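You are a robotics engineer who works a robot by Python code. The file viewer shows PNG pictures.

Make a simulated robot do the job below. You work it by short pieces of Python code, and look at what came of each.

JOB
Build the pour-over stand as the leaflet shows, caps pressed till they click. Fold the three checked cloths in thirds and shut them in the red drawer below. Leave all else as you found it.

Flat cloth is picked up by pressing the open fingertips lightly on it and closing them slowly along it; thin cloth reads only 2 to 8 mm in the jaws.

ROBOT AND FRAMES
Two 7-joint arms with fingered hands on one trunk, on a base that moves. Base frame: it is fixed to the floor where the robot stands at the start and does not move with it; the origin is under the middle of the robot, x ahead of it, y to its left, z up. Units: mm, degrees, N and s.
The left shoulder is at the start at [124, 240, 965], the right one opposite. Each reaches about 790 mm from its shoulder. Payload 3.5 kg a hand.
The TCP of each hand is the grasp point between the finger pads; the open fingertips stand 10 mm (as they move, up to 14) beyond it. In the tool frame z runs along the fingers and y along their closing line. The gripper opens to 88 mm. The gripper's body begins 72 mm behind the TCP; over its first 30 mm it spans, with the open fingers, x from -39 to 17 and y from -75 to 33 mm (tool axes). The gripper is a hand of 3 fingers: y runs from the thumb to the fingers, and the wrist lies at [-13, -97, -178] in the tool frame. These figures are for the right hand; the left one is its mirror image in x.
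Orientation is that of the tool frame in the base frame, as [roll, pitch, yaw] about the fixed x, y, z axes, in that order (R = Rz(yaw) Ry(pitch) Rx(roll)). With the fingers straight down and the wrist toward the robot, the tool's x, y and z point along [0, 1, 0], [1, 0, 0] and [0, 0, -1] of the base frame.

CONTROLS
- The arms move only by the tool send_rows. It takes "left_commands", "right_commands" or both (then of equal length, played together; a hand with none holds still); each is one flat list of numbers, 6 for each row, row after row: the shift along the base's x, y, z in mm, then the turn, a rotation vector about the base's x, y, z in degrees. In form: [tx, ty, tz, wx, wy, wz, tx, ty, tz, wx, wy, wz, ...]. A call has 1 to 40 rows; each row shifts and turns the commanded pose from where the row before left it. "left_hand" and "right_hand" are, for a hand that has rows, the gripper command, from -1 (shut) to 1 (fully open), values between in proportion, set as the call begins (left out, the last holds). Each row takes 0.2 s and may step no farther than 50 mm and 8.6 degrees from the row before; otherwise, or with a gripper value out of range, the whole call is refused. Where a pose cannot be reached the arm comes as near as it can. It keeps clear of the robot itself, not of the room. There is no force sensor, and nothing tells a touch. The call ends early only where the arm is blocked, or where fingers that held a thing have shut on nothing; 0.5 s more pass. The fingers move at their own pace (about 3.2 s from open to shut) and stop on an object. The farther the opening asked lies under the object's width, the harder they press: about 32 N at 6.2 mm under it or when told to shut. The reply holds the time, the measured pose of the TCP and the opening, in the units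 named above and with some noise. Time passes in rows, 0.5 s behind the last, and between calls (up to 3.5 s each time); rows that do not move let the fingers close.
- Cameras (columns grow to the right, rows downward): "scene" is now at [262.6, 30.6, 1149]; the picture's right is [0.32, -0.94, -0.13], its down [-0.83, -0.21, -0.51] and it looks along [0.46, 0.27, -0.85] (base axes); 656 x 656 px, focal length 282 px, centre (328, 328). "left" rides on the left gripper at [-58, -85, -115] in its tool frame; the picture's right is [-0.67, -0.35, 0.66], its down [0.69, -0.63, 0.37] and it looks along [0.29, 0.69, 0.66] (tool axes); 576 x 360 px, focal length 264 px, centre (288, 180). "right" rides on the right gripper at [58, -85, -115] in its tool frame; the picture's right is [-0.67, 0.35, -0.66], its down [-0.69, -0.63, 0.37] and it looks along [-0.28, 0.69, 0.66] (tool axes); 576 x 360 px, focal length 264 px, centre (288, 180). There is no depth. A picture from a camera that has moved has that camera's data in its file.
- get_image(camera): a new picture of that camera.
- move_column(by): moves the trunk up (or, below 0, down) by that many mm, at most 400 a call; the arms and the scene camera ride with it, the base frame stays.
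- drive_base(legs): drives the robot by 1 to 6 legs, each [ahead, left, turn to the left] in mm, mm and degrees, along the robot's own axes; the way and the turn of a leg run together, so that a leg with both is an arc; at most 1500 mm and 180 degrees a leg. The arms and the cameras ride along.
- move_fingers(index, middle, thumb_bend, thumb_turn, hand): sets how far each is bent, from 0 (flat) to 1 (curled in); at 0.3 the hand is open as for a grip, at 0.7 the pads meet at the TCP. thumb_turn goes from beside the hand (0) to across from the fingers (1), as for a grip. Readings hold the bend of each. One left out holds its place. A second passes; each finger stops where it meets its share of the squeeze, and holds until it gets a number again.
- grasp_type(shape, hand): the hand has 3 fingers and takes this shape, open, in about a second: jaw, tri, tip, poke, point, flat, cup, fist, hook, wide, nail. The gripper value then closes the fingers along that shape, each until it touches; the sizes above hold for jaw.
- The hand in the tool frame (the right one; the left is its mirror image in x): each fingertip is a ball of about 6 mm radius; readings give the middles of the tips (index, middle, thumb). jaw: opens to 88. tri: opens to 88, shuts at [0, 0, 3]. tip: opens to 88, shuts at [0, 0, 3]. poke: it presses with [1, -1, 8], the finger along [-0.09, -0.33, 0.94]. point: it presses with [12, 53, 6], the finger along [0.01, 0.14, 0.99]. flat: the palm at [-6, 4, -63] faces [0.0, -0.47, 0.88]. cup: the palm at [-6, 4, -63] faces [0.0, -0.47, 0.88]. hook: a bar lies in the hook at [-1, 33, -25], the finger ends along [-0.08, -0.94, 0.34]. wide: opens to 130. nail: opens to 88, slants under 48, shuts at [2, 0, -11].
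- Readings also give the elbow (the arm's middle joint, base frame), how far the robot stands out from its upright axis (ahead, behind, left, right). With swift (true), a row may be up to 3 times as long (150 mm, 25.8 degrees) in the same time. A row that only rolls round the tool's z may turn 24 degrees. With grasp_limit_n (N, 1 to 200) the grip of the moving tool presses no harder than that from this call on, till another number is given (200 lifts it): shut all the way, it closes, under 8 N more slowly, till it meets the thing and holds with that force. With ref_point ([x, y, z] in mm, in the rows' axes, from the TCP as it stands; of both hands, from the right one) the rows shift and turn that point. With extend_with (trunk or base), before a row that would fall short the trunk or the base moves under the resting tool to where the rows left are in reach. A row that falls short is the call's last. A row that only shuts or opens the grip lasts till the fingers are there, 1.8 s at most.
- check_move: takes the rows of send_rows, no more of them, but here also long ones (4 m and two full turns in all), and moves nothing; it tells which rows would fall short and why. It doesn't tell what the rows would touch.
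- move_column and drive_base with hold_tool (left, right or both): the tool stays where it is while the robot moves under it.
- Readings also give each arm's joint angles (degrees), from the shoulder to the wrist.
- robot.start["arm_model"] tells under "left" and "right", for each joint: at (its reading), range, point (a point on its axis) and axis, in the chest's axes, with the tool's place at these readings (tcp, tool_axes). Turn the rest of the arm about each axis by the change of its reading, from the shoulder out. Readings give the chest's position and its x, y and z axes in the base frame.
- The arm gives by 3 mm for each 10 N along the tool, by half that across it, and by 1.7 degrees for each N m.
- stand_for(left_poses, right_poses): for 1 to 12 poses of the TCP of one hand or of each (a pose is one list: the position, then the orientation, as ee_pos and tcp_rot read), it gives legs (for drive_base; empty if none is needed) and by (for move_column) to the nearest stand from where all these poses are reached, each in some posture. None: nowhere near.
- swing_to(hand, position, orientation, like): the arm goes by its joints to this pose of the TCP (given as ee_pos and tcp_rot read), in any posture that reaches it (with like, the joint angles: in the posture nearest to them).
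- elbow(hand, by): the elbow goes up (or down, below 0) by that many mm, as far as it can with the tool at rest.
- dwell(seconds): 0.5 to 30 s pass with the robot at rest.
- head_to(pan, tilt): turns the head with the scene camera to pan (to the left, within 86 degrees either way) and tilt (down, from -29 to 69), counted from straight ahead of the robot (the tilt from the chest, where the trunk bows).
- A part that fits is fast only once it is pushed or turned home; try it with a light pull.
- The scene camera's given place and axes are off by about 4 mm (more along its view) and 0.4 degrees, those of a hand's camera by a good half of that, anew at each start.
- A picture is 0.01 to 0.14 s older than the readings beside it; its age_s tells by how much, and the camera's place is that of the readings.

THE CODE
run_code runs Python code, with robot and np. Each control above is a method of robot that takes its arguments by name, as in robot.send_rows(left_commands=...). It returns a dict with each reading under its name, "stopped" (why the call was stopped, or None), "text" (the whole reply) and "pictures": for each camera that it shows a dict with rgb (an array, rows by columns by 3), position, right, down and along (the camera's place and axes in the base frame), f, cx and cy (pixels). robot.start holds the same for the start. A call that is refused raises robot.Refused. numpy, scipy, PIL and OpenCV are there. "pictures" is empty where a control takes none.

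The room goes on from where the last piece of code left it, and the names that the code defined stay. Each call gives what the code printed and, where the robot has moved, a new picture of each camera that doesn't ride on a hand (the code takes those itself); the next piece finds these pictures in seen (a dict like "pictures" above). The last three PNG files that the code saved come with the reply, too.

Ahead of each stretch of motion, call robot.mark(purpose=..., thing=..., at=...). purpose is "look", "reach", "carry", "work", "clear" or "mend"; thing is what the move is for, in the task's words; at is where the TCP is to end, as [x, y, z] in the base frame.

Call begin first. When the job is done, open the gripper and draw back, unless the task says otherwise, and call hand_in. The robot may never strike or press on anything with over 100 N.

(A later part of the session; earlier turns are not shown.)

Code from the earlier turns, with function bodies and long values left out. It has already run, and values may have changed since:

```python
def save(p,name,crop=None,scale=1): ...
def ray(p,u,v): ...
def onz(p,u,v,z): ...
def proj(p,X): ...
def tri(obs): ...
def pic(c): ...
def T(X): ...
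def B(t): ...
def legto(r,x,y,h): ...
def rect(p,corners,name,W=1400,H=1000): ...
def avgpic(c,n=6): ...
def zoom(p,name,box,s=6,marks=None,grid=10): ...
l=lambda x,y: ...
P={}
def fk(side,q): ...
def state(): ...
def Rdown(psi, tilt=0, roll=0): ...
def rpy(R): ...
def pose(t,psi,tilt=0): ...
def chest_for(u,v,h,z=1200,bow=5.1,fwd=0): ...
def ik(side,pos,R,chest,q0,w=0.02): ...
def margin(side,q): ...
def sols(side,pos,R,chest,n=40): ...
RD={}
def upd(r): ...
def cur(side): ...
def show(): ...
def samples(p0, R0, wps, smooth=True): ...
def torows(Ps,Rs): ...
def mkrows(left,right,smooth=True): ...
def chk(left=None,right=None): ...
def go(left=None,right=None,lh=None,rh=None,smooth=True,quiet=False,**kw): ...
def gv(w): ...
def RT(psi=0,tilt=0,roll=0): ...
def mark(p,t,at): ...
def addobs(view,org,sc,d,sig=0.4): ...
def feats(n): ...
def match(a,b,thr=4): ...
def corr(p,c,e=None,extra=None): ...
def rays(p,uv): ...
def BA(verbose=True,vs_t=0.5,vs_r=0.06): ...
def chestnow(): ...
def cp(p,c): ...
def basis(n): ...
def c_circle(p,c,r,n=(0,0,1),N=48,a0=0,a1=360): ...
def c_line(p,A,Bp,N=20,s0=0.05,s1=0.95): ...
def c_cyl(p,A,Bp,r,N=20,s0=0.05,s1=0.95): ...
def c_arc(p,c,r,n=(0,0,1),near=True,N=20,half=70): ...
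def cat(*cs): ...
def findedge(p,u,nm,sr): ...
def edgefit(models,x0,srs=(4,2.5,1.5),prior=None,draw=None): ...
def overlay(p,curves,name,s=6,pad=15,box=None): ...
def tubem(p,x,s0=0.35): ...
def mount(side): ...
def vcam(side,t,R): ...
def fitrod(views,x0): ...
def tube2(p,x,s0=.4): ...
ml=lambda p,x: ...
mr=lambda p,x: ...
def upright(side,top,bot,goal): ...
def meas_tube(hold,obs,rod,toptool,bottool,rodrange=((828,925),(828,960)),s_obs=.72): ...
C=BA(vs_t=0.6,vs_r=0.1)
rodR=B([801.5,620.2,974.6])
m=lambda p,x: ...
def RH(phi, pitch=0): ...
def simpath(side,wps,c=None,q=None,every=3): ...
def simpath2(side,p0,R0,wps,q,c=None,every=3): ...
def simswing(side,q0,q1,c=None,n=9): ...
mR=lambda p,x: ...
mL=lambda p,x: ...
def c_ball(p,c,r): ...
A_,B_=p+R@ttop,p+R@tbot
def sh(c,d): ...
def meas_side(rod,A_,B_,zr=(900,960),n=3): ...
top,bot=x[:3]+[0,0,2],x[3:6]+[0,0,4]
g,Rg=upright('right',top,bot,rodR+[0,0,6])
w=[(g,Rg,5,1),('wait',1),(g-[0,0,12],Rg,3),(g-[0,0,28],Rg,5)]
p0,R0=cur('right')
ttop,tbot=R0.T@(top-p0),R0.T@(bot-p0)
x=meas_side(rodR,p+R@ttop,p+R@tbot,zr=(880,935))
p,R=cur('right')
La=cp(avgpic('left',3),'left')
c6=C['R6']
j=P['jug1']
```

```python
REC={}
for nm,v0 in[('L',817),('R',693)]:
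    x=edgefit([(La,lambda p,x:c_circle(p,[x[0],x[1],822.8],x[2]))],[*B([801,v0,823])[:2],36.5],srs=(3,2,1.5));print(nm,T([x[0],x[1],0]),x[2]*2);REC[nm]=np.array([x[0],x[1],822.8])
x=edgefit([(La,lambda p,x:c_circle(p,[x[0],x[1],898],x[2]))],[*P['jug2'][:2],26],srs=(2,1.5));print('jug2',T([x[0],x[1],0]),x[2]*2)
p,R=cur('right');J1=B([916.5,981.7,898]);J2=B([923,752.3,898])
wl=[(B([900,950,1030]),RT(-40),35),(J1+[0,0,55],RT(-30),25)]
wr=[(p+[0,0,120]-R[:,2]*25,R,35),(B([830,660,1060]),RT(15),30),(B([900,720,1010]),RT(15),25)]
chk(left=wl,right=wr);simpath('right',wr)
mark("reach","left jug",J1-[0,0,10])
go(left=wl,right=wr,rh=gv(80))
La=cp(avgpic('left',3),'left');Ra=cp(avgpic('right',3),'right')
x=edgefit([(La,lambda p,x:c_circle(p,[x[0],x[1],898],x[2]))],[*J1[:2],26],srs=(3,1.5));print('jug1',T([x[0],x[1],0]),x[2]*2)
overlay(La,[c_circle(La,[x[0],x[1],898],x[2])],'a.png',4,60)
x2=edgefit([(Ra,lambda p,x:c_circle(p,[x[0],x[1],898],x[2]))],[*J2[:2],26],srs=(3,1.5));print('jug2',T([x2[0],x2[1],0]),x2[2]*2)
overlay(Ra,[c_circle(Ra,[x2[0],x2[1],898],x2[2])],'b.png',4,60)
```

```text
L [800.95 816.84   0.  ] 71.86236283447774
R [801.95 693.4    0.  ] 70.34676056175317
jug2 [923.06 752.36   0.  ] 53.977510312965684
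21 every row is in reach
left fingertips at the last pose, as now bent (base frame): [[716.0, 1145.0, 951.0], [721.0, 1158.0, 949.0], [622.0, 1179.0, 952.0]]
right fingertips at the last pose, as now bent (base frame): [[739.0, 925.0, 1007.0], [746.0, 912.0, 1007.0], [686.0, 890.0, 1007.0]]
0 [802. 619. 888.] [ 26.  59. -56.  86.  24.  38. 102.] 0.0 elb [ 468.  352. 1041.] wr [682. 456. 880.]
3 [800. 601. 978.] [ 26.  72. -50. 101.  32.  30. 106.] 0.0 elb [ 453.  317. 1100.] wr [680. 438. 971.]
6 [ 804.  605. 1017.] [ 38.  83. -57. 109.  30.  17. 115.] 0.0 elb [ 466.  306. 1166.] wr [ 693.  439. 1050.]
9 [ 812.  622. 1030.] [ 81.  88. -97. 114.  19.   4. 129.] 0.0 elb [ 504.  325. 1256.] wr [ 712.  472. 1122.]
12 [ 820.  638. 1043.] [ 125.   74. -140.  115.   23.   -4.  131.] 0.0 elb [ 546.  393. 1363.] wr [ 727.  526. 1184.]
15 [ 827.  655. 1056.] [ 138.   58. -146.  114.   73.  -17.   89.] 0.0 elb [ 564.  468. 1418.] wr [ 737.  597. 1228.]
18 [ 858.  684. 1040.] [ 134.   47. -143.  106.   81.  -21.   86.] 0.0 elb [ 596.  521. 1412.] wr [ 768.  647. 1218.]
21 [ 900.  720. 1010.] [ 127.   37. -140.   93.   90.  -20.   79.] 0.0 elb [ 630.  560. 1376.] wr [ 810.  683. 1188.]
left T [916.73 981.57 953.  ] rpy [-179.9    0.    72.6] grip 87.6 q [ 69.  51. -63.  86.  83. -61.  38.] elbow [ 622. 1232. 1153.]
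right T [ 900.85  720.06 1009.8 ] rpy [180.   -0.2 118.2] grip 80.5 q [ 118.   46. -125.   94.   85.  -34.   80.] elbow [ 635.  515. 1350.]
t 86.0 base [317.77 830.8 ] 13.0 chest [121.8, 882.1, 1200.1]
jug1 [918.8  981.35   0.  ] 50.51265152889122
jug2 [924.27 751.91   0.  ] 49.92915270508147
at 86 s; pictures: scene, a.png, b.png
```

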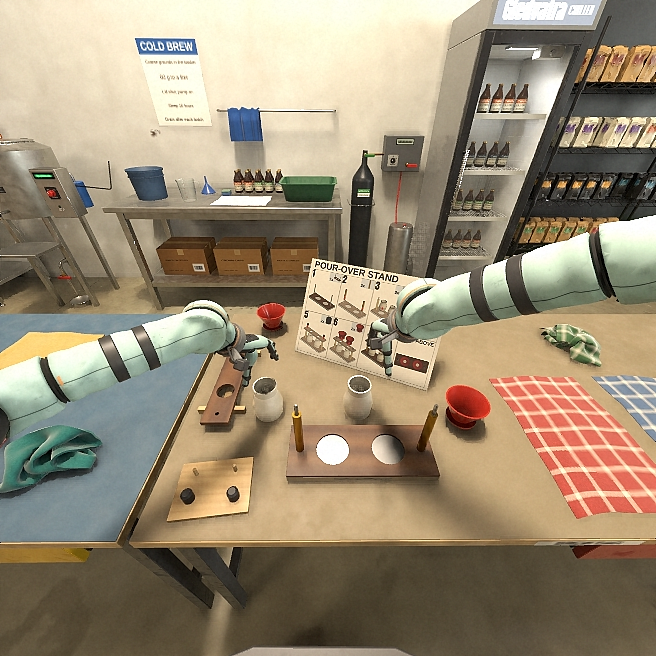

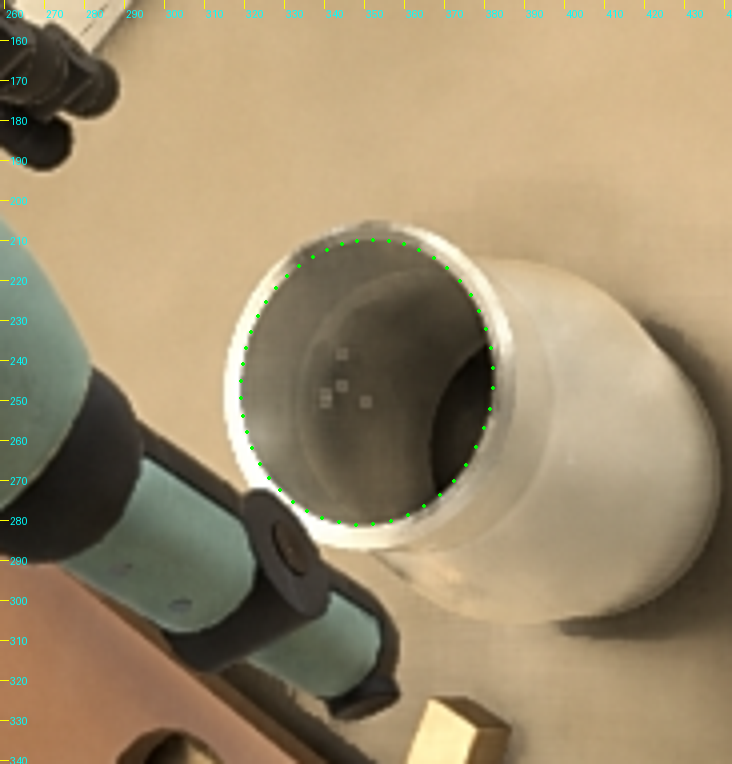

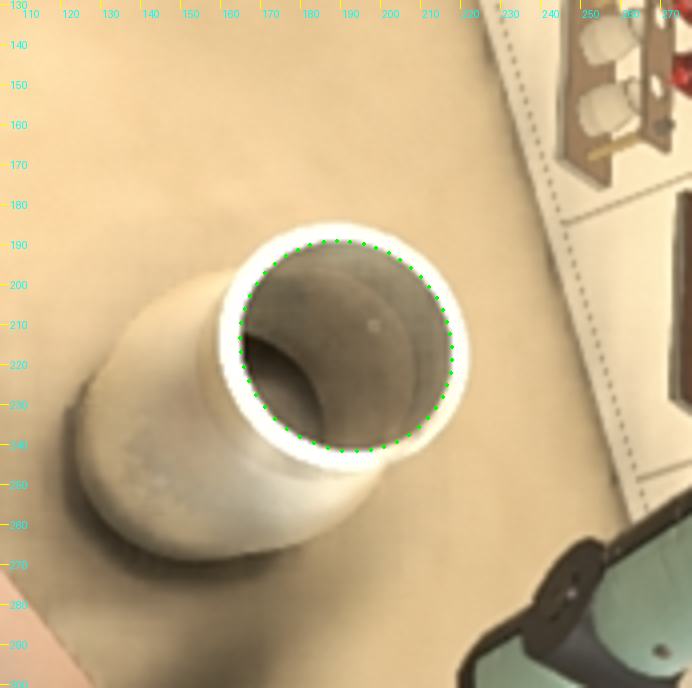

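```python
J1=B([918.3,981.4,898]);J2=B([924,752,898]);Rg=RT(-30);g=J1+[0,0,-11]-Rg[:,0]*1.2
go(left=[(g+[0,0,15],Rg,20),(g,Rg,8)],lh=gv(78),quiet=True)
go(left=[('wait',4)],lh=-1,grasp_limit_n=24,smooth=False);print(RD['left_fingertips'])
mark("carry","left jug",REC['L']+[0,0,80])
p,R=cur('left')
go(left=[(p+[0,0,36],R,9)]);print(RD['left_fingertips'])
La=cp(avgpic('left',3),'left');Ra=cp(avgpic('right',3),'right');p,R=cur('left')
zoom(La,'a.png',(200,100,480,340),4,marks=c_circle(La,J1+[0,0,36],25)[0]);zoom(Ra,'b.png',(0,0,300,200),4,marks=c_circle(Ra,J1+[0,0,36],25)[0])
```

```text
left T [918.03 980.54 886.6 ] rpy [-179.8    0.    73.1] grip 50.6 q [ 64.  47. -64.  81.  76. -54.  35.] elbow [ 619. 1220. 1116.]
right T [ 900.75  720.08 1009.8 ] rpy [180.   -0.2 118.2] grip 80.5 q [ 118.   46. -125.   94.   85.  -34.   80.] elbow [ 635.  515. 1350.]
t 89.9 base [317.77 830.8 ] 13.0 chest [121.9, 882.1, 1200.1]
[[-5.0, 34.1, 4.8], [8.7, 31.4, 2.7], [-1.4, -29.0, 2.5]]
left T [918.18 980.72 922.9 ] rpy [-179.9    0.1   73.1] grip 50.4 q [ 66.  49. -63.  84.  79. -58.  37.] elbow [ 621. 1226. 1135.]
right T [ 900.94  720.04 1009.8 ] rpy [180.   -0.2 118.2] grip 80.5 q [ 118.   46. -125.   94.   85.  -34.   80.] elbow [ 635.  514. 1350.]
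t 91.6 base [317.77 830.8 ] 13.0 chest [122.1, 882.2, 1200.1]
[[-5.0, 34.1, 4.8], [8.7, 31.4, 2.7], [-1.4, -29.0, 2.5]]
at 92 s; pictures: scene, a.png, b.png
```

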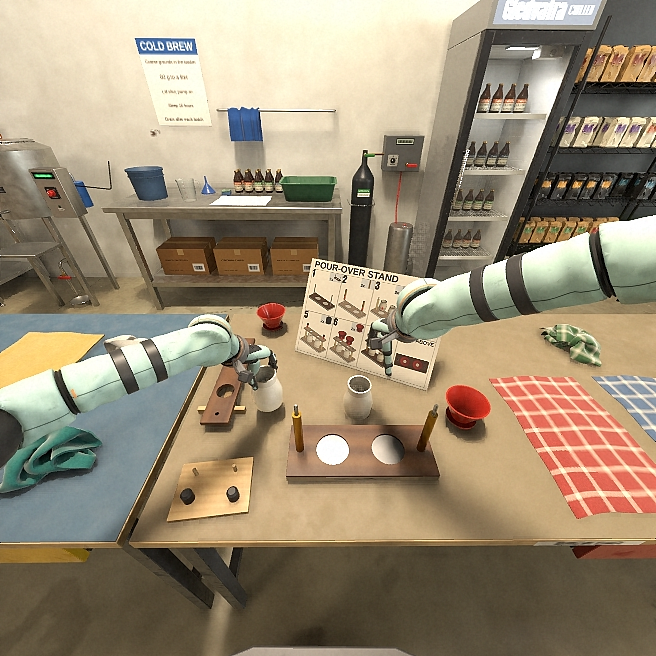

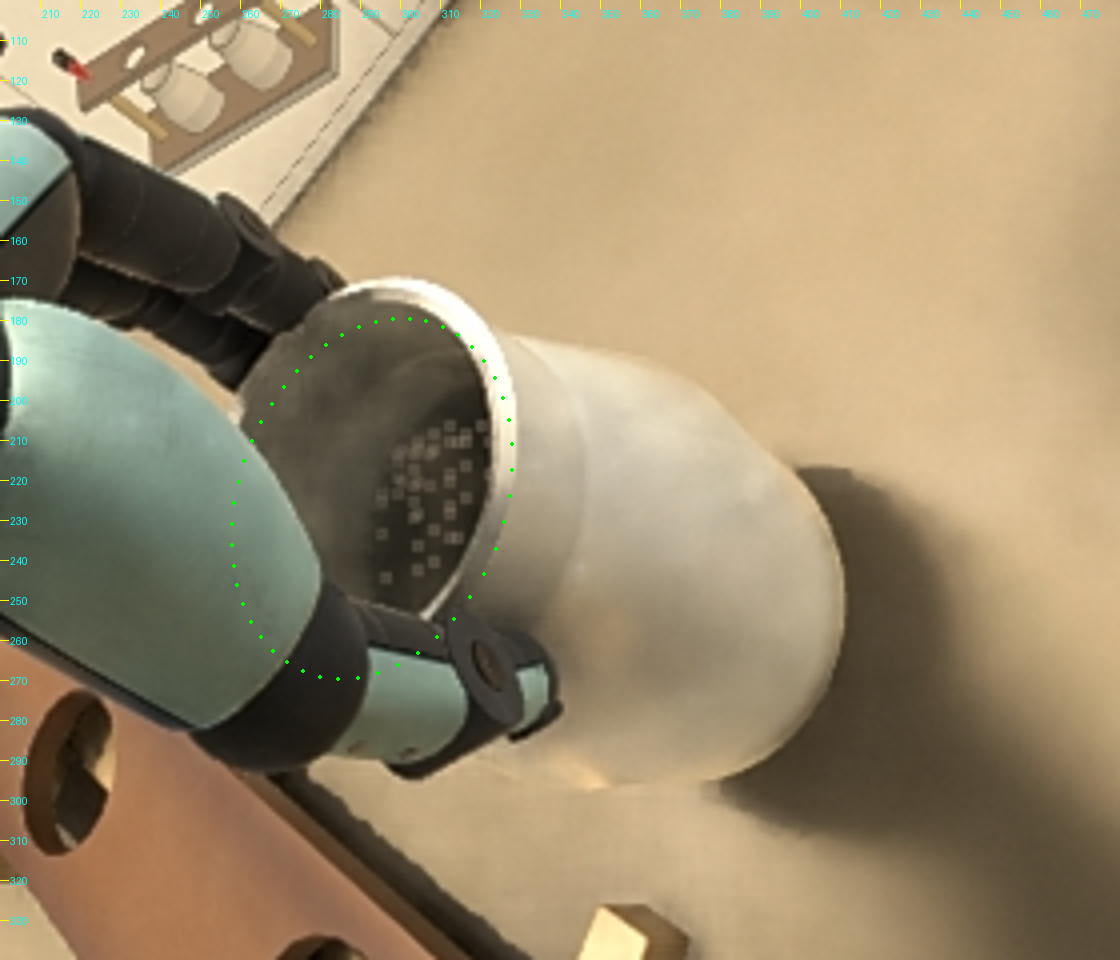

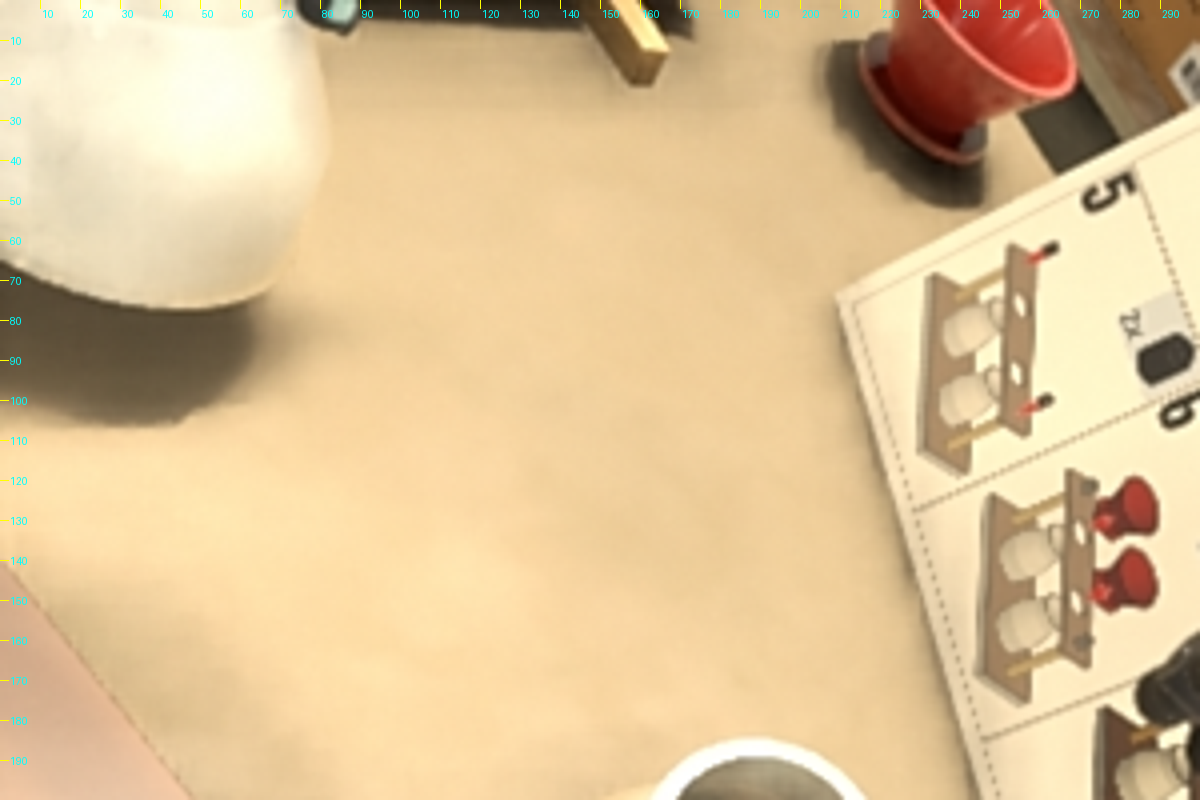

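```python
p,R=cur('left')
x=edgefit([(La,lambda p,x:c_arc(p,x[:3],25.2,N=24,half=80))],J1+[1,0,39],srs=(6,3,1.5),prior=lambda x:[(x[2]-J1[2]-37.5)/.5]);jt=R.T@(x[:3]-p);print('rim in tool',jt)
Rp=RT(-20);jb=np.array([jt[0],jt[1],jt[2]+94]);g=REC['L']+[0,0,9]-Rp@jb
go(left=[(np.r_[B([885,855,0])[:2],p[2]],RT(-25),25),(g+[0,0,6],Rp,20),(g,Rp,6)])
La=cp(avgpic('left',3),'left');Sa=cp(avgpic('scene',3),'scene');Ra=cp(avgpic('right',3),'right');p,R=cur('left')
zoom(La,'a.png',(220,130,480,340),4,marks=c_circle(La,REC['L'],36)[0]);zoom(Sa,'b.png',(280,370,400,490),8,marks=c_circle(Sa,REC['L'],36)[0]);zoom(Ra,'c.png',(0,0,300,300),3,marks=c_circle(Ra,REC['L'],36)[0])
```

```text
rim in tool [  1.29   2.81 -12.48]
left T [797.76 816.23 913.5 ] rpy [179.7   0.   83.1] grip 50.4 q [ 69.  32. -71. 104.  61. -89.  95.] elbow [ 648. 1143. 1104.]
right T [ 900.81  719.45 1009.7 ] rpy [180.   -0.2 118.2] grip 80.5 q [ 119.   46. -125.   94.   85.  -34.   80.] elbow [ 635.  514. 1350.]
t 95.3 base [317.77 830.8 ] 13.0 chest [122.2, 881.5, 1199.2]
at 95 s; pictures: scene, a.png, b.png, c.png
```

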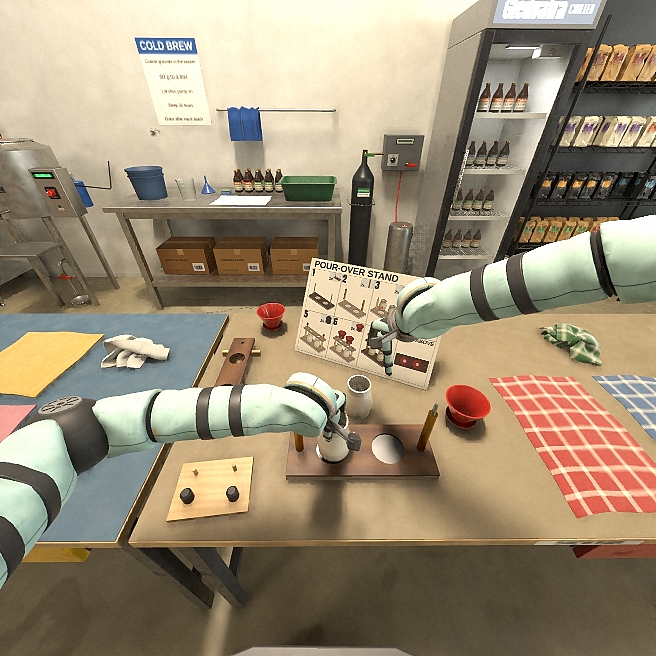

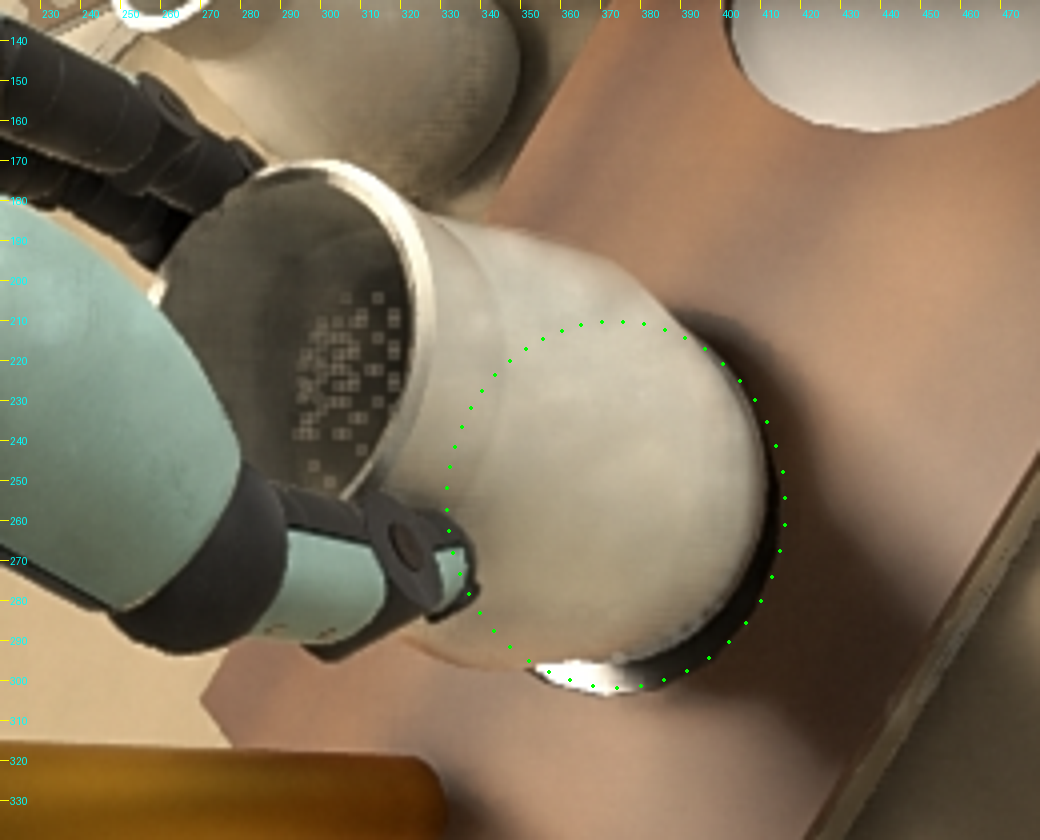

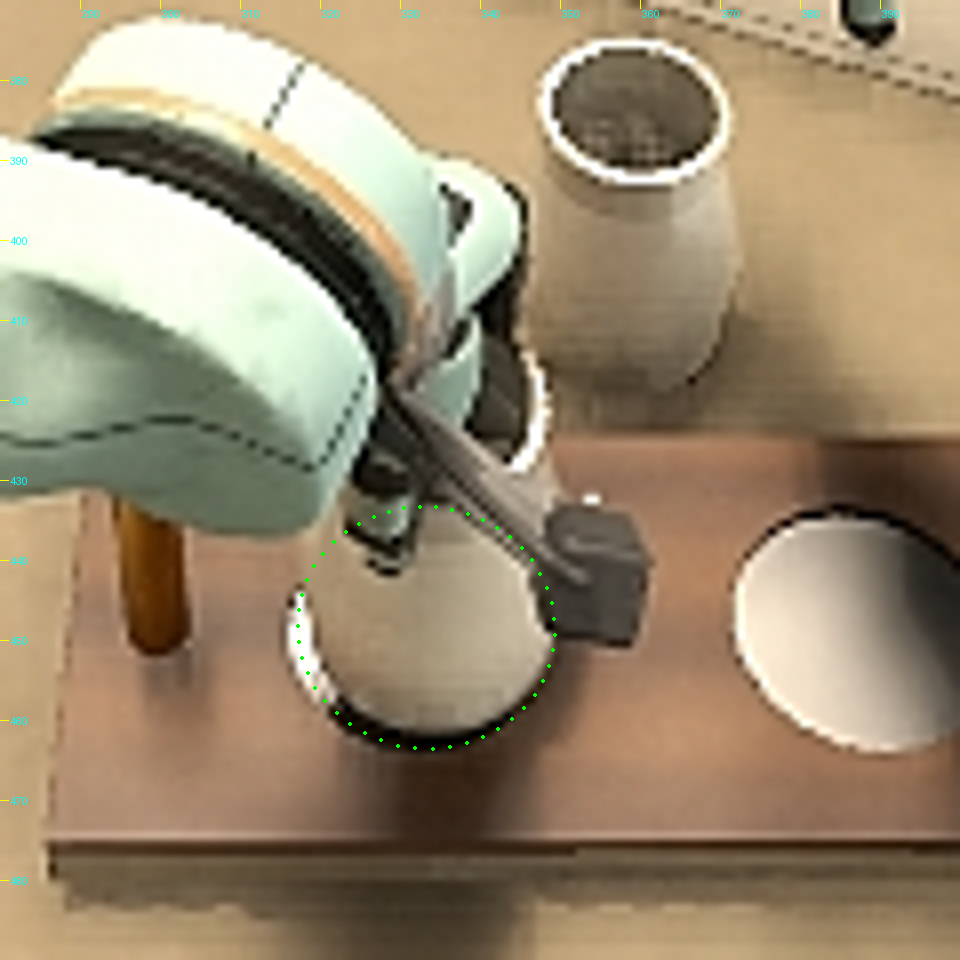

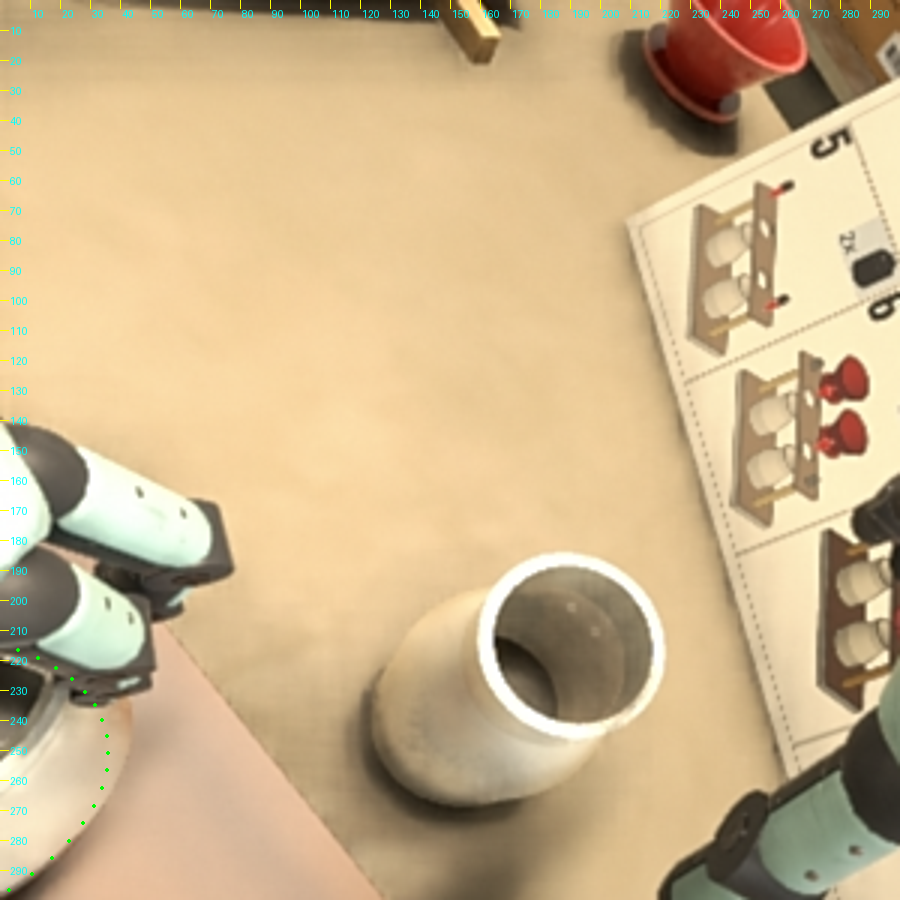

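```python
x=edgefit([(C['L4'],lambda p,x:c_arc(p,[J1[0],J1[1],805],x[0],half=50))],[31],srs=(3,1.5));print('foot dia',x*2)
x=edgefit([(Ra,lambda p,x:c_arc(p,[J2[0],J2[1],805],x[0],half=50))],[31],srs=(3,1.5));print('foot dia',x*2);rf=x[0]
zb=(p+R@jb)[2]
x=edgefit([(La,lambda p,x:c_arc(p,[x[0],x[1],zb],x[2],half=65))],[*REC['L'][:2],rf],srs=(4,2,1.5),prior=lambda x:[(x[2]-rf)/.3]);print(T([x[0],x[1],zb]),x[2]*2)
xr=edgefit([(La,lambda p,x:c_arc(p,[x[0],x[1],822.8],36,half=80))],REC['L'][:2],srs=(2,1.5));print(T([*xr,0]))
overlay(La,[c_arc(La,[x[0],x[1],zb],x[2],half=65),c_arc(La,[*xr,822.8],36,half=80)],'a.png',7,20)
```

```text
code20:7: RuntimeWarning: invalid value encountered in divide
  u=proj(p,X(t));d=proj(p,X(t+.01))-u;d/=np.linalg.norm(d,axis=1)[:,None];return u,np.c_[d[:,1],-d[:,0]]
foot dia [60.5]
foot dia [62.18]
[797.75 815.55 832.  ] 62.87652270502434
[801.24 818.28   0.  ]
at 95 s; pictures: a.png
```

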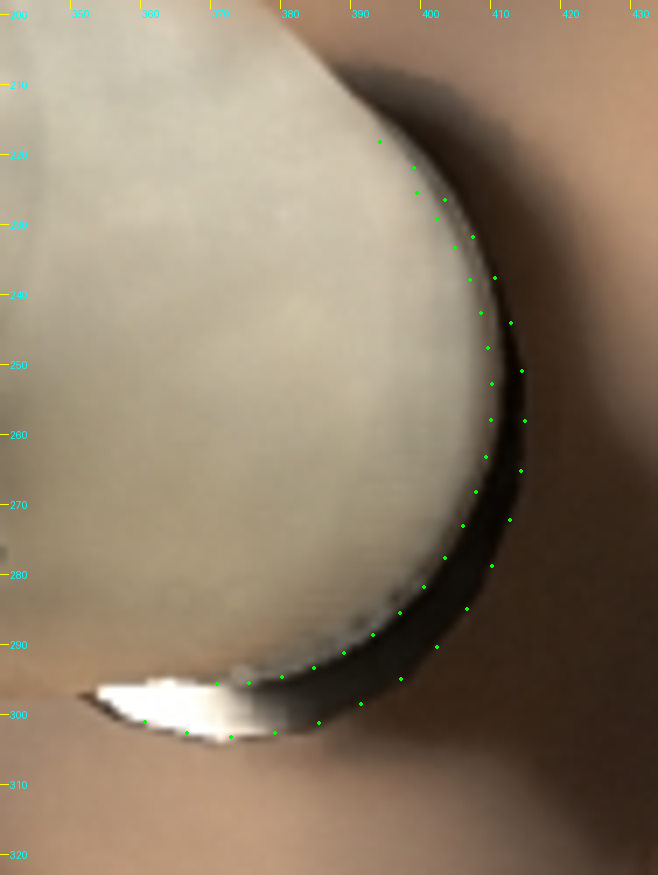

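```python
p,R=cur('left')
go(left=[(p+B([2,3,-5]),R,4),(p+B([2,3,-14]),R,3)],quiet=True)
mark("clear","left jug",B([930,1130,1030]))
go(left=[('wait',3)],lh=gv(84),smooth=False,quiet=True)
p,R=cur('left')
wl=[(p+[0,0,105],R,25),(B([880,1100,1030]),RT(-50),40)]
Rg=RT(15);g=J2+[0,0,-11]+Rg[:,0]*1.5
mark("reach","right jug",g)
go(left=wl,right=[('wait',7),(g+[0,0,45],Rg,25)])
Ra=cp(avgpic('right',3),'right');Sa=cp(avgpic('scene',3),'scene');La=cp(avgpic('left',3),'left')
x2=edgefit([(Ra,lambda p,x:c_circle(p,[x[0],x[1],898],x[2]))],[*J2[:2],25],srs=(3,1.5));print('jug2',T([x2[0],x2[1],0]),x2[2]*2)
zoom(Sa,'b.png',(280,370,400,490),8,marks=c_circle(Sa,REC['L'],36)[0]);zoom(La,'a.png',(200,0,576,360),3)
x=edgefit([(Sa,lambda p,x:c_circle(p,[x[0],x[1],913],25.2))],REC['L'][:2],srs=(3,1.5));print('jug1 rim',T([*x,0]))
```

```text
left T [ 880.83 1101.73 1030.1 ] rpy [-179.9    0.    53.2] grip 78.9 q [ 62.  68. -45.  87. 117. -74.  -1.] elbow [ 565. 1301. 1176.]
right T [923.62 754.39 931.7 ] rpy [180.   -0.1 118.2] grip 80.5 q [ 107.   35. -123.   82.   77.  -32.   85.] elbow [ 667.  553. 1285.]
t 102.5 base [317.77 830.8 ] 13.0 chest [121.8, 882.8, 1199.3]
jug2 [924.27 752.03   0.  ] 50.26948095679493
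jug1 rim [802.36 817.11   0.  ]
at 102 s; pictures: scene, b.png, a.png
```

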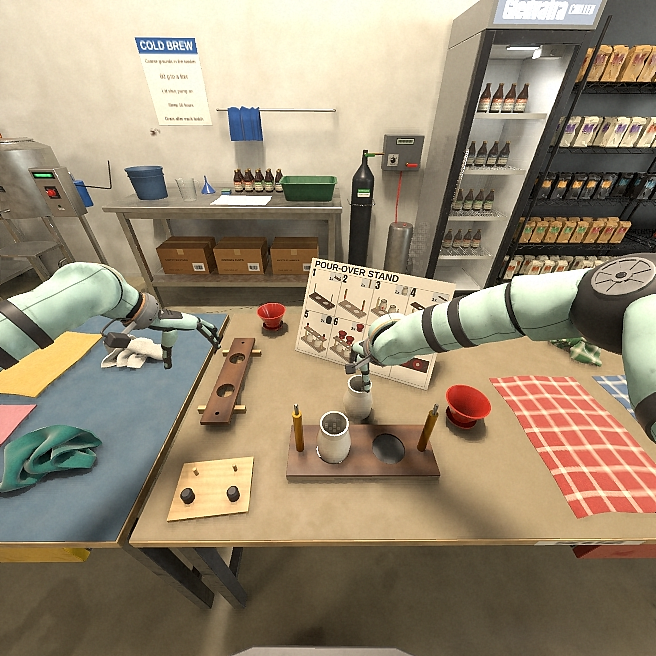

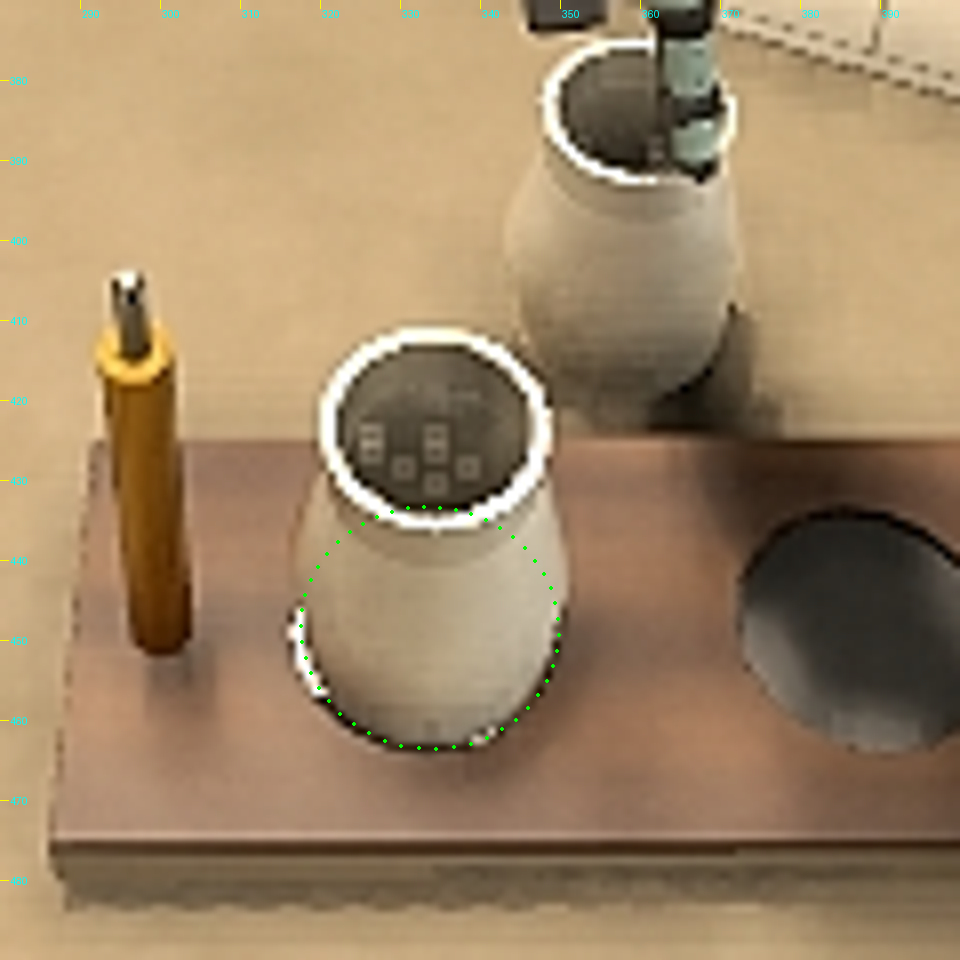

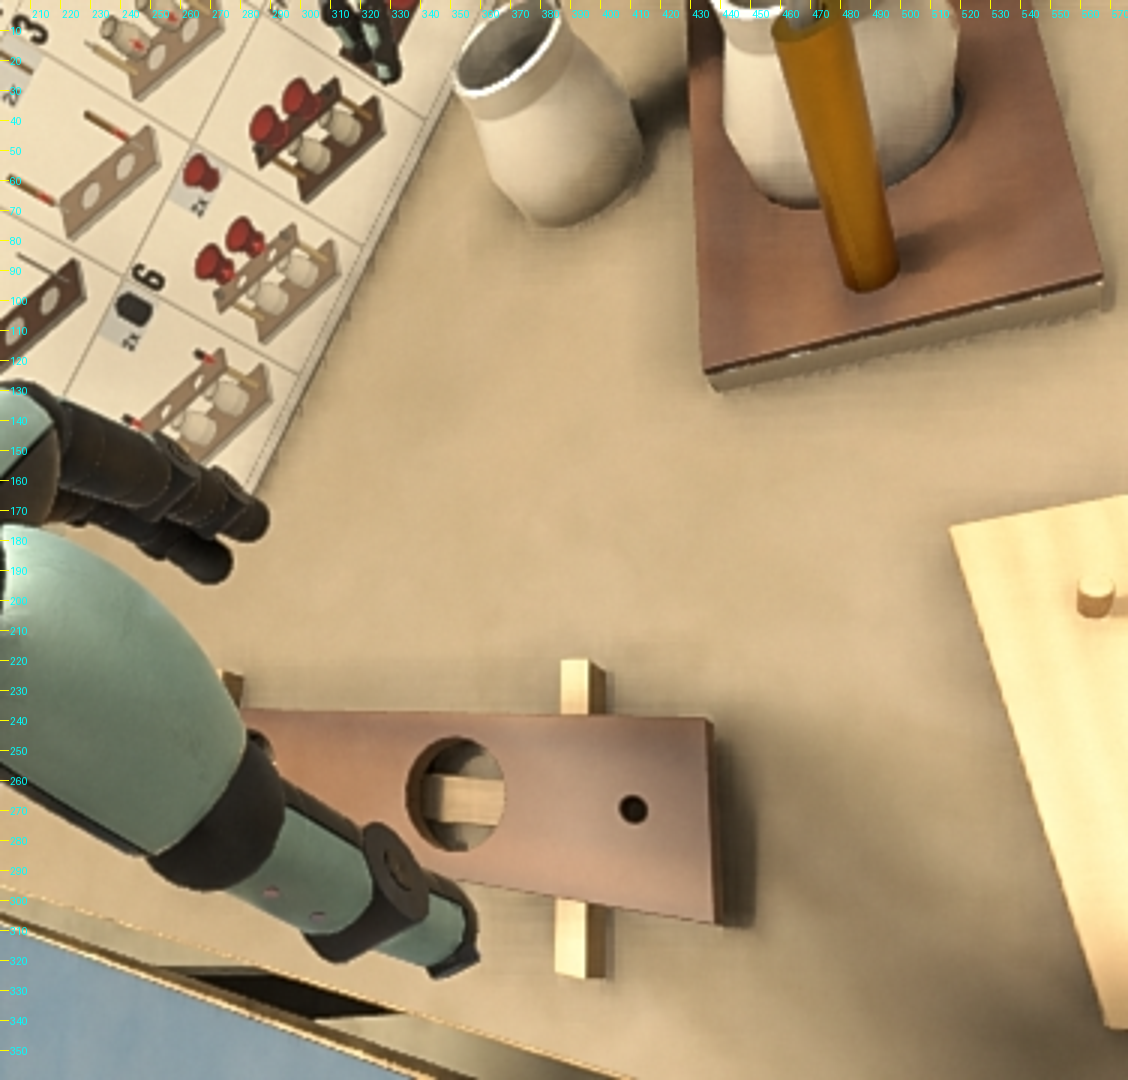

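```python
L9=La;J2=B([924.1,752.1,898]);Rg=RT(15);g=J2+[0,0,-11]+Rg[:,0]*1.5
go(right=[(g+[0,0,15],Rg,20),(g,Rg,8)],quiet=True)
go(right=[('wait',4)],rh=-1,grasp_limit_n=24,smooth=False);print(RD['right_fingertips'])
REC['R']=B([801.3,693.7,822.8]);p,R=cur('right');jb=np.array([-1.5,1,82.5]);g=REC['R']+[0,0,9]-Rg@jb
mark("carry","right jug",g-[0,0,14])
go(right=[(p+[0,0,36],R,9),(g+[0,0,7],Rg,20),(g,Rg,6)]);print(RD['right_fingertips'])
Ra=cp(avgpic('right',3),'right');Sa=cp(avgpic('scene',3),'scene');p,R=cur('right')
x=edgefit([(Ra,lambda p,x:c_arc(p,x[:3],25.2,N=24,half=80))],p+R@[-1.5,1,-12],srs=(6,3,1.5),prior=lambda x:[(x[2]-p[2]-12)/.5]);print('rim',T(x))
zb=(p+R@jb)[2]
x=edgefit([(Ra,lambda p,x:c_arc(p,[x[0],x[1],zb+4],32.5,half=65))],REC['R'][:2],srs=(5,2,1.5));print(T([x[0],x[1],zb]))
xr=edgefit([(Ra,lambda p,x:c_arc(p,[x[0],x[1],822.8],36,half=80))],REC['R'][:2],srs=(2,1.5));print(T([*xr,0]))
overlay(Ra,[c_arc(Ra,[x[0],x[1],zb+4],32.5,half=65),c_circle(Ra,REC['R'],36)],'a.png',6,40);zoom(Sa,'b.png',(330,370,450,490),8,marks=c_circle(Sa,REC['R'],36)[0])
```

```text
left T [ 880.89 1101.1  1029.8 ] rpy [180.    0.1  53.3] grip 78.9 q [ 62.  67. -45.  87. 117. -74.  -1.] elbow [ 565. 1301. 1176.]
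right T [923.59 753.37 886.9 ] rpy [-179.9   -0.1  117.7] grip 44.9 q [ 102.   32. -123.   78.   70.  -31.   90.] elbow [ 673.  560. 1252.]
t 106.6 base [317.77 830.8 ] 13.0 chest [121.8, 883.0, 1199.7]
[[5.4, 29.7, 2.7], [-8.8, 30.0, 3.4], [-0.4, -31.6, 3.0]]
left T [ 880.87 1100.59 1030.  ] rpy [180.    0.1  53.3] grip 78.9 q [ 62.  68. -45.  87. 117. -74.  -1.] elbow [ 565. 1301. 1175.]
right T [800.02 694.45 914.8 ] rpy [-180.     0.4  118.2] grip 44.6 q [ 104.   54. -121.  117.   48.  -49.  115.] elbow [ 635.  459. 1290.]
t 110.0 base [317.77 830.8 ] 13.0 chest [121.8, 882.4, 1198.5]
[[5.4, 29.7, 2.7], [-8.8, 30.0, 3.4], [0.4, -32.0, 3.0]]
rim [800.06 692.58 926.72]
[797.87 694.94 832.31]
[801.55 693.76   0.  ]
at 110 s; pictures: scene, a.png, b.png
```

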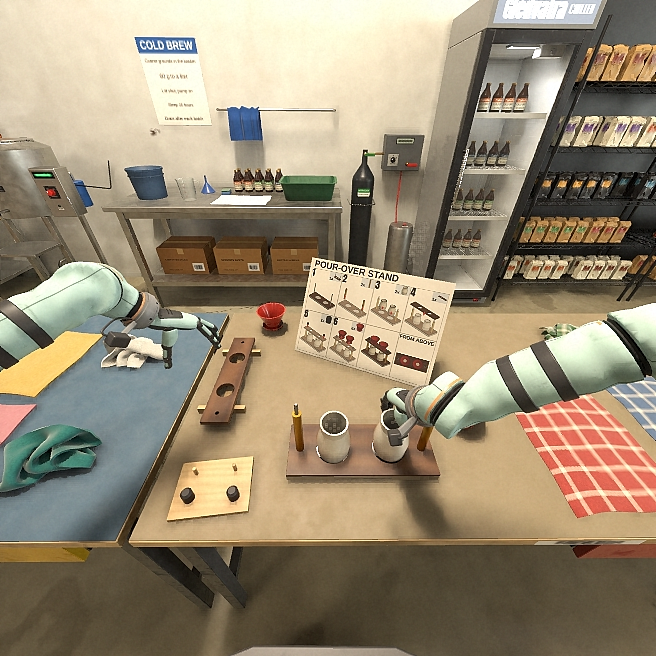

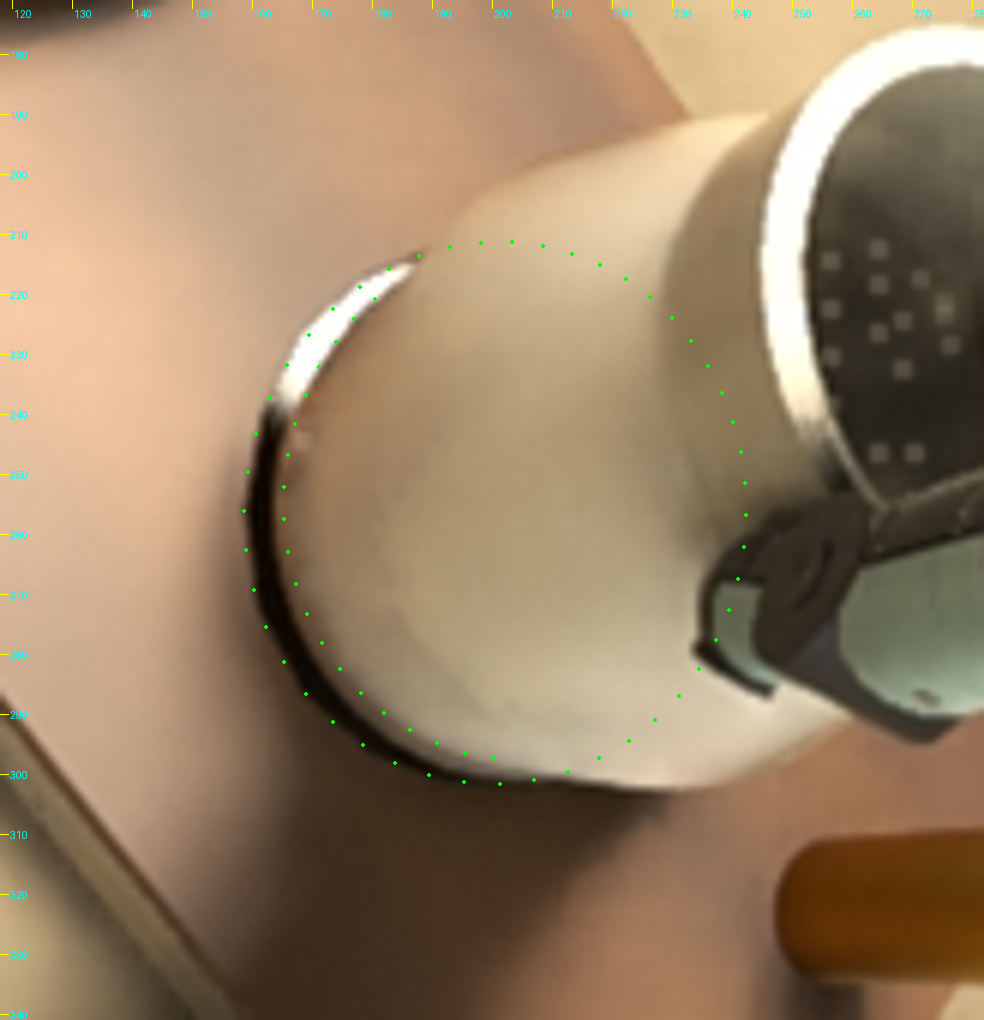

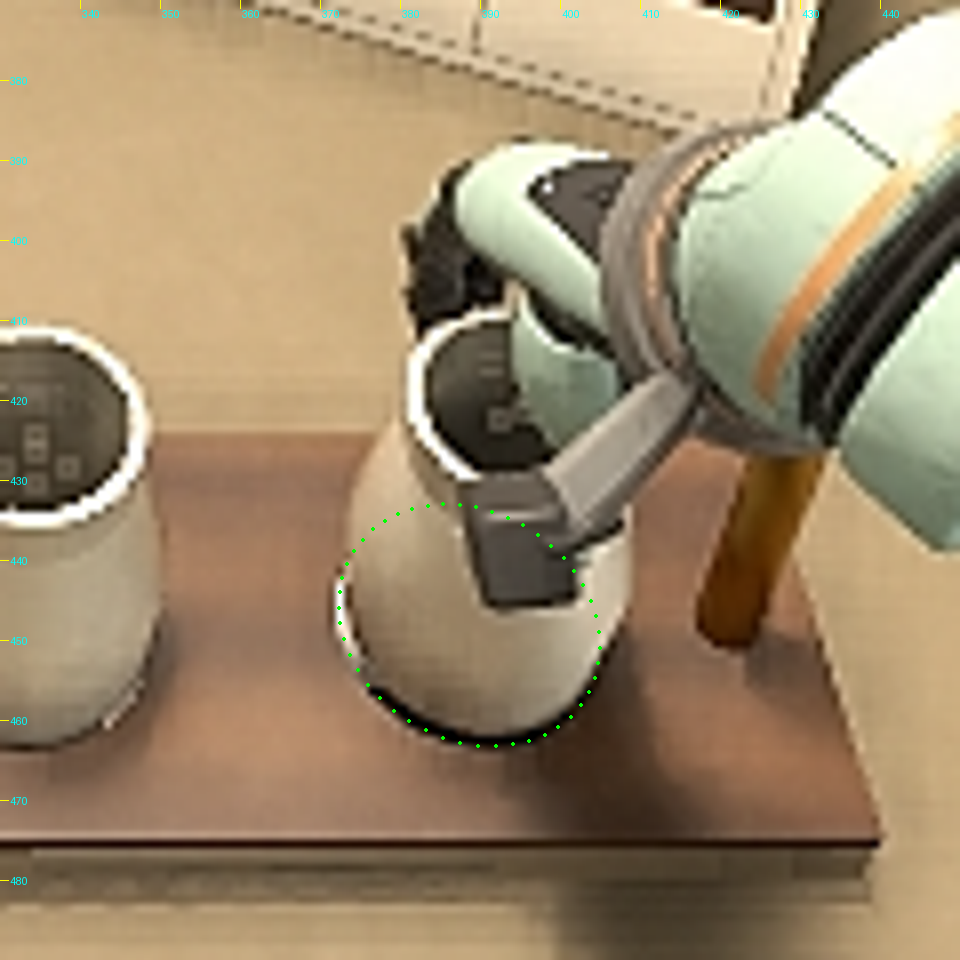

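```python
p,R=cur('right')
go(right=[(p+B([3,0,-5]),R,4),(p+B([3,0,-14.5]),R,3)],quiet=True)
mark("clear","right jug",B([740,540,1040]))
go(right=[('wait',3)],rh=gv(80),smooth=False,quiet=True)
p,R=cur('right')
go(right=[(p+[0,0,115],R,25),(B([745,560,1045]),RT(15),35)])
Sa=cp(avgpic('scene',3),'scene');Ra=cp(avgpic('right',3),'right')
zoom(Sa,'b.png',(270,380,470,490),7,marks=np.r_[c_circle(Sa,REC['R'],36)[0],c_circle(Sa,REC['L'],36)[0]]);zoom(Ra,'a.png',(0,0,400,360),3)
x=edgefit([(Sa,lambda p,x:c_circle(p,x[:3],25.2)),(Ra,lambda p,x:c_circle(p,x[:3],25.2))],[*REC['R'][:2],913],srs=(3,1.5));print('jug2 rim',T(x))
qL=np.array(RD['left_joint angles'])
for st_,z,bow,fw in[((420,830,0),1200,5.1,0),((420,830,0),1095,13,42),((400,830,0),979,21.8,85),((400,860,-15),1095,13,42)]:
    c=chest_for(*st_,z=z,bow=bow,fwd=fw);print(st_,z);q=qL
    for t,ps in[([1019,1102,900],-90),([1019,1102,828],-90),([1019,1102,1020],-90),([900,900,1020],-45),([801,755,1000],0),([801,755,955],0),([701,1103,900],-60),([701,1103,822],-60),([800,891,990],-40)]:
        q,e,pts=ik('left',B(t),RT(ps),c,q);print('  ',t,q.round(0),round(e,1),T(pts[3]).round(0))
```

```text
left T [ 880.93 1099.96 1030.  ] rpy [180.    0.1  53.3] grip 78.9 q [ 62.  67. -45.  87. 117. -74.  -1.] elbow [ 565. 1300. 1175.]
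right T [ 744.56  559.81 1044.3 ] rpy [-179.9   -0.3  118.2] grip 81.0 q [ 122.   95. -124.  133.   78.  -47.   69.] elbow [ 464.  332. 1333.]
t 116.6 base [317.77 830.8 ] 13.0 chest [121.0, 881.6, 1199.5]
jug2 rim [803.96 694.88 914.35]
(420, 830, 0) 1200
   [1019, 1102, 900] [  69.   34.  -39.   23.  129. -104.  -64.] 0.1 [ 751. 1159. 1127.]
   [1019, 1102, 828] [ 68.  29. -44.  11. 130. -94. -79.] 12.0 [ 752. 1131. 1107.]
   [1019, 1102, 1020] [  76.   46.  -47.   40.  144. -111.  -46.] 0.0 [ 745. 1200. 1179.]
   [900, 900, 1020] [ 57.  42. -38. 111.  88. -95.  49.] 0.0 [ 713. 1211. 1090.]
   [801, 755, 1000] [  89.   19.  -76.  112.   94. -127.  152.] 0.0 [ 777. 1046. 1184.]
   [801, 755, 955] [  83.   17.  -79.  110.   85. -124.  150.] 0.0 [ 772. 1046. 1151.]
   [701, 1103, 900] [ 62. 103. -98. 139.  79. -17.  -6.] 0.1 [ 522. 1359. 1264.]
   [701, 1103, 822] [ 41.  91. -86. 129.  56. -14.   7.] 0.0 [ 543. 1361. 1199.]
   [800, 891, 990] [ 81.  59. -78. 135.  71. -72.  83.] 0.0 [ 718. 1247. 1212.]
(420, 830, 0) 1095
   [1019, 1102, 900] [  72.   56.  -40.   63.  141. -107.  -38.] 0.0 [ 751. 1250. 1042.]
   [1019, 1102, 828] [  66.   52.  -39.   59.  134. -100.  -47.] 0.0 [ 747. 1241. 1007.]
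   [1019, 1102, 1020] [  86.   60.  -44.   60.  154. -119.  -26.] 0.0 [ 762. 1245. 1110.]
   [900, 900, 1020] [ 84.  57. -42. 119. 106. -96.  63.] 0.0 [ 770. 1235. 1091.]
   [801, 755, 1000] [ 128.   28.  -81.  118.  114. -111.  154.] 0.0 [ 790. 1034. 1244.]
   [801, 755, 955] [ 123.   25.  -85.  119.  107. -110.  157.] 0.0 [ 801. 1025. 1216.]
   [701, 1103, 900] [ 30. 131. -44. 143. 163. -28. -66.] 29.4 [ 515. 1311. 1268.]
   [701, 1103, 822] [-11. 124. -20. 143. 163.  -2. -90.] 9.4 [ 567. 1327. 1229.]
   [800, 891, 990] [-50. 146.  82. 135.  95. -57.  78.] 0.3 [ 685. 1235. 1248.]
(400, 830, 0) 979
   [1019, 1102, 900] [  90.   67.  -40.   69.  154. -117.  -22.] 0.0 [ 770. 1265.  980.]
   [1019, 1102, 828] [  80.   65.  -37.   72.  146. -109.  -30.] 0.0 [ 761. 1271.  941.]
   [1019, 1102, 1020] [ 104.   60.  -28.   56.  163. -146.    2.] 6.8 [ 796. 1224. 1027.]
   [900, 900, 1020] [ 106.   57.  -33.  112.  128. -117.   74.] 0.0 [ 807. 1207. 1028.]
   [801, 755, 1000] [ 149.   35.  -74.  111.  135. -119.  148.] 0.0 [ 773. 1046. 1188.]
   [801, 755, 955] [ 145.   33.  -76.  116.  128. -116.  152.] 0.0 [ 788. 1040. 1168.]
   [701, 1103, 900] [110. 140. -75. 143. 163. -75. -18.] 31.5 [ 434. 1329. 1070.]
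   [701, 1103, 822] [ 75. 137. -71. 143. 163. -49. -52.] 45.3 [ 474. 1314. 1130.]
   [800, 891, 990] [144.  77. -78. 135. 124. -78.  79.] 0.0 [ 711. 1249. 1157.]
(400, 860, -15) 1095
   [1019, 1102, 900] [ 53.  77. -30.  76. 145. -97. -39.] 0.0 [ 758. 1284. 1056.]
   [1019, 1102, 828] [ 47.  71. -31.  73. 138. -91. -47.] 0.0 [ 756. 1277. 1020.]
   [1019, 1102, 1020] [  69.   82.  -34.   73.  156. -112.  -25.] 0.0 [ 769. 1276. 1112.]
   [900, 900, 1020] [ 74.  74. -35. 127. 108. -95.  69.] 0.0 [ 796. 1246. 1104.]
   [801, 755, 1000] [ 125.   40.  -84.  123.  119. -116.  163.] 0.0 [ 825. 1020. 1246.]
   [801, 755, 955] [ 120.   37.  -87.  124.  112. -115.  167.] 0.0 [ 836. 1009. 1217.]
   [701, 1103, 900] [  97.  146. -115.  143.  142.  -49.  -46.] 48.8 [ 475. 1339. 1184.]
   [701, 1103, 822] [ 112.  146. -146.  143.  109.  -36.  -41.] 26.7 [ 477. 1348. 1131.]
   [800, 891, 990] [ 168.   66. -146.  143.   86.  -34.   88.] 18.1 [ 700. 1168. 1358.]
at 117 s; pictures: scene, b.png, a.png
```

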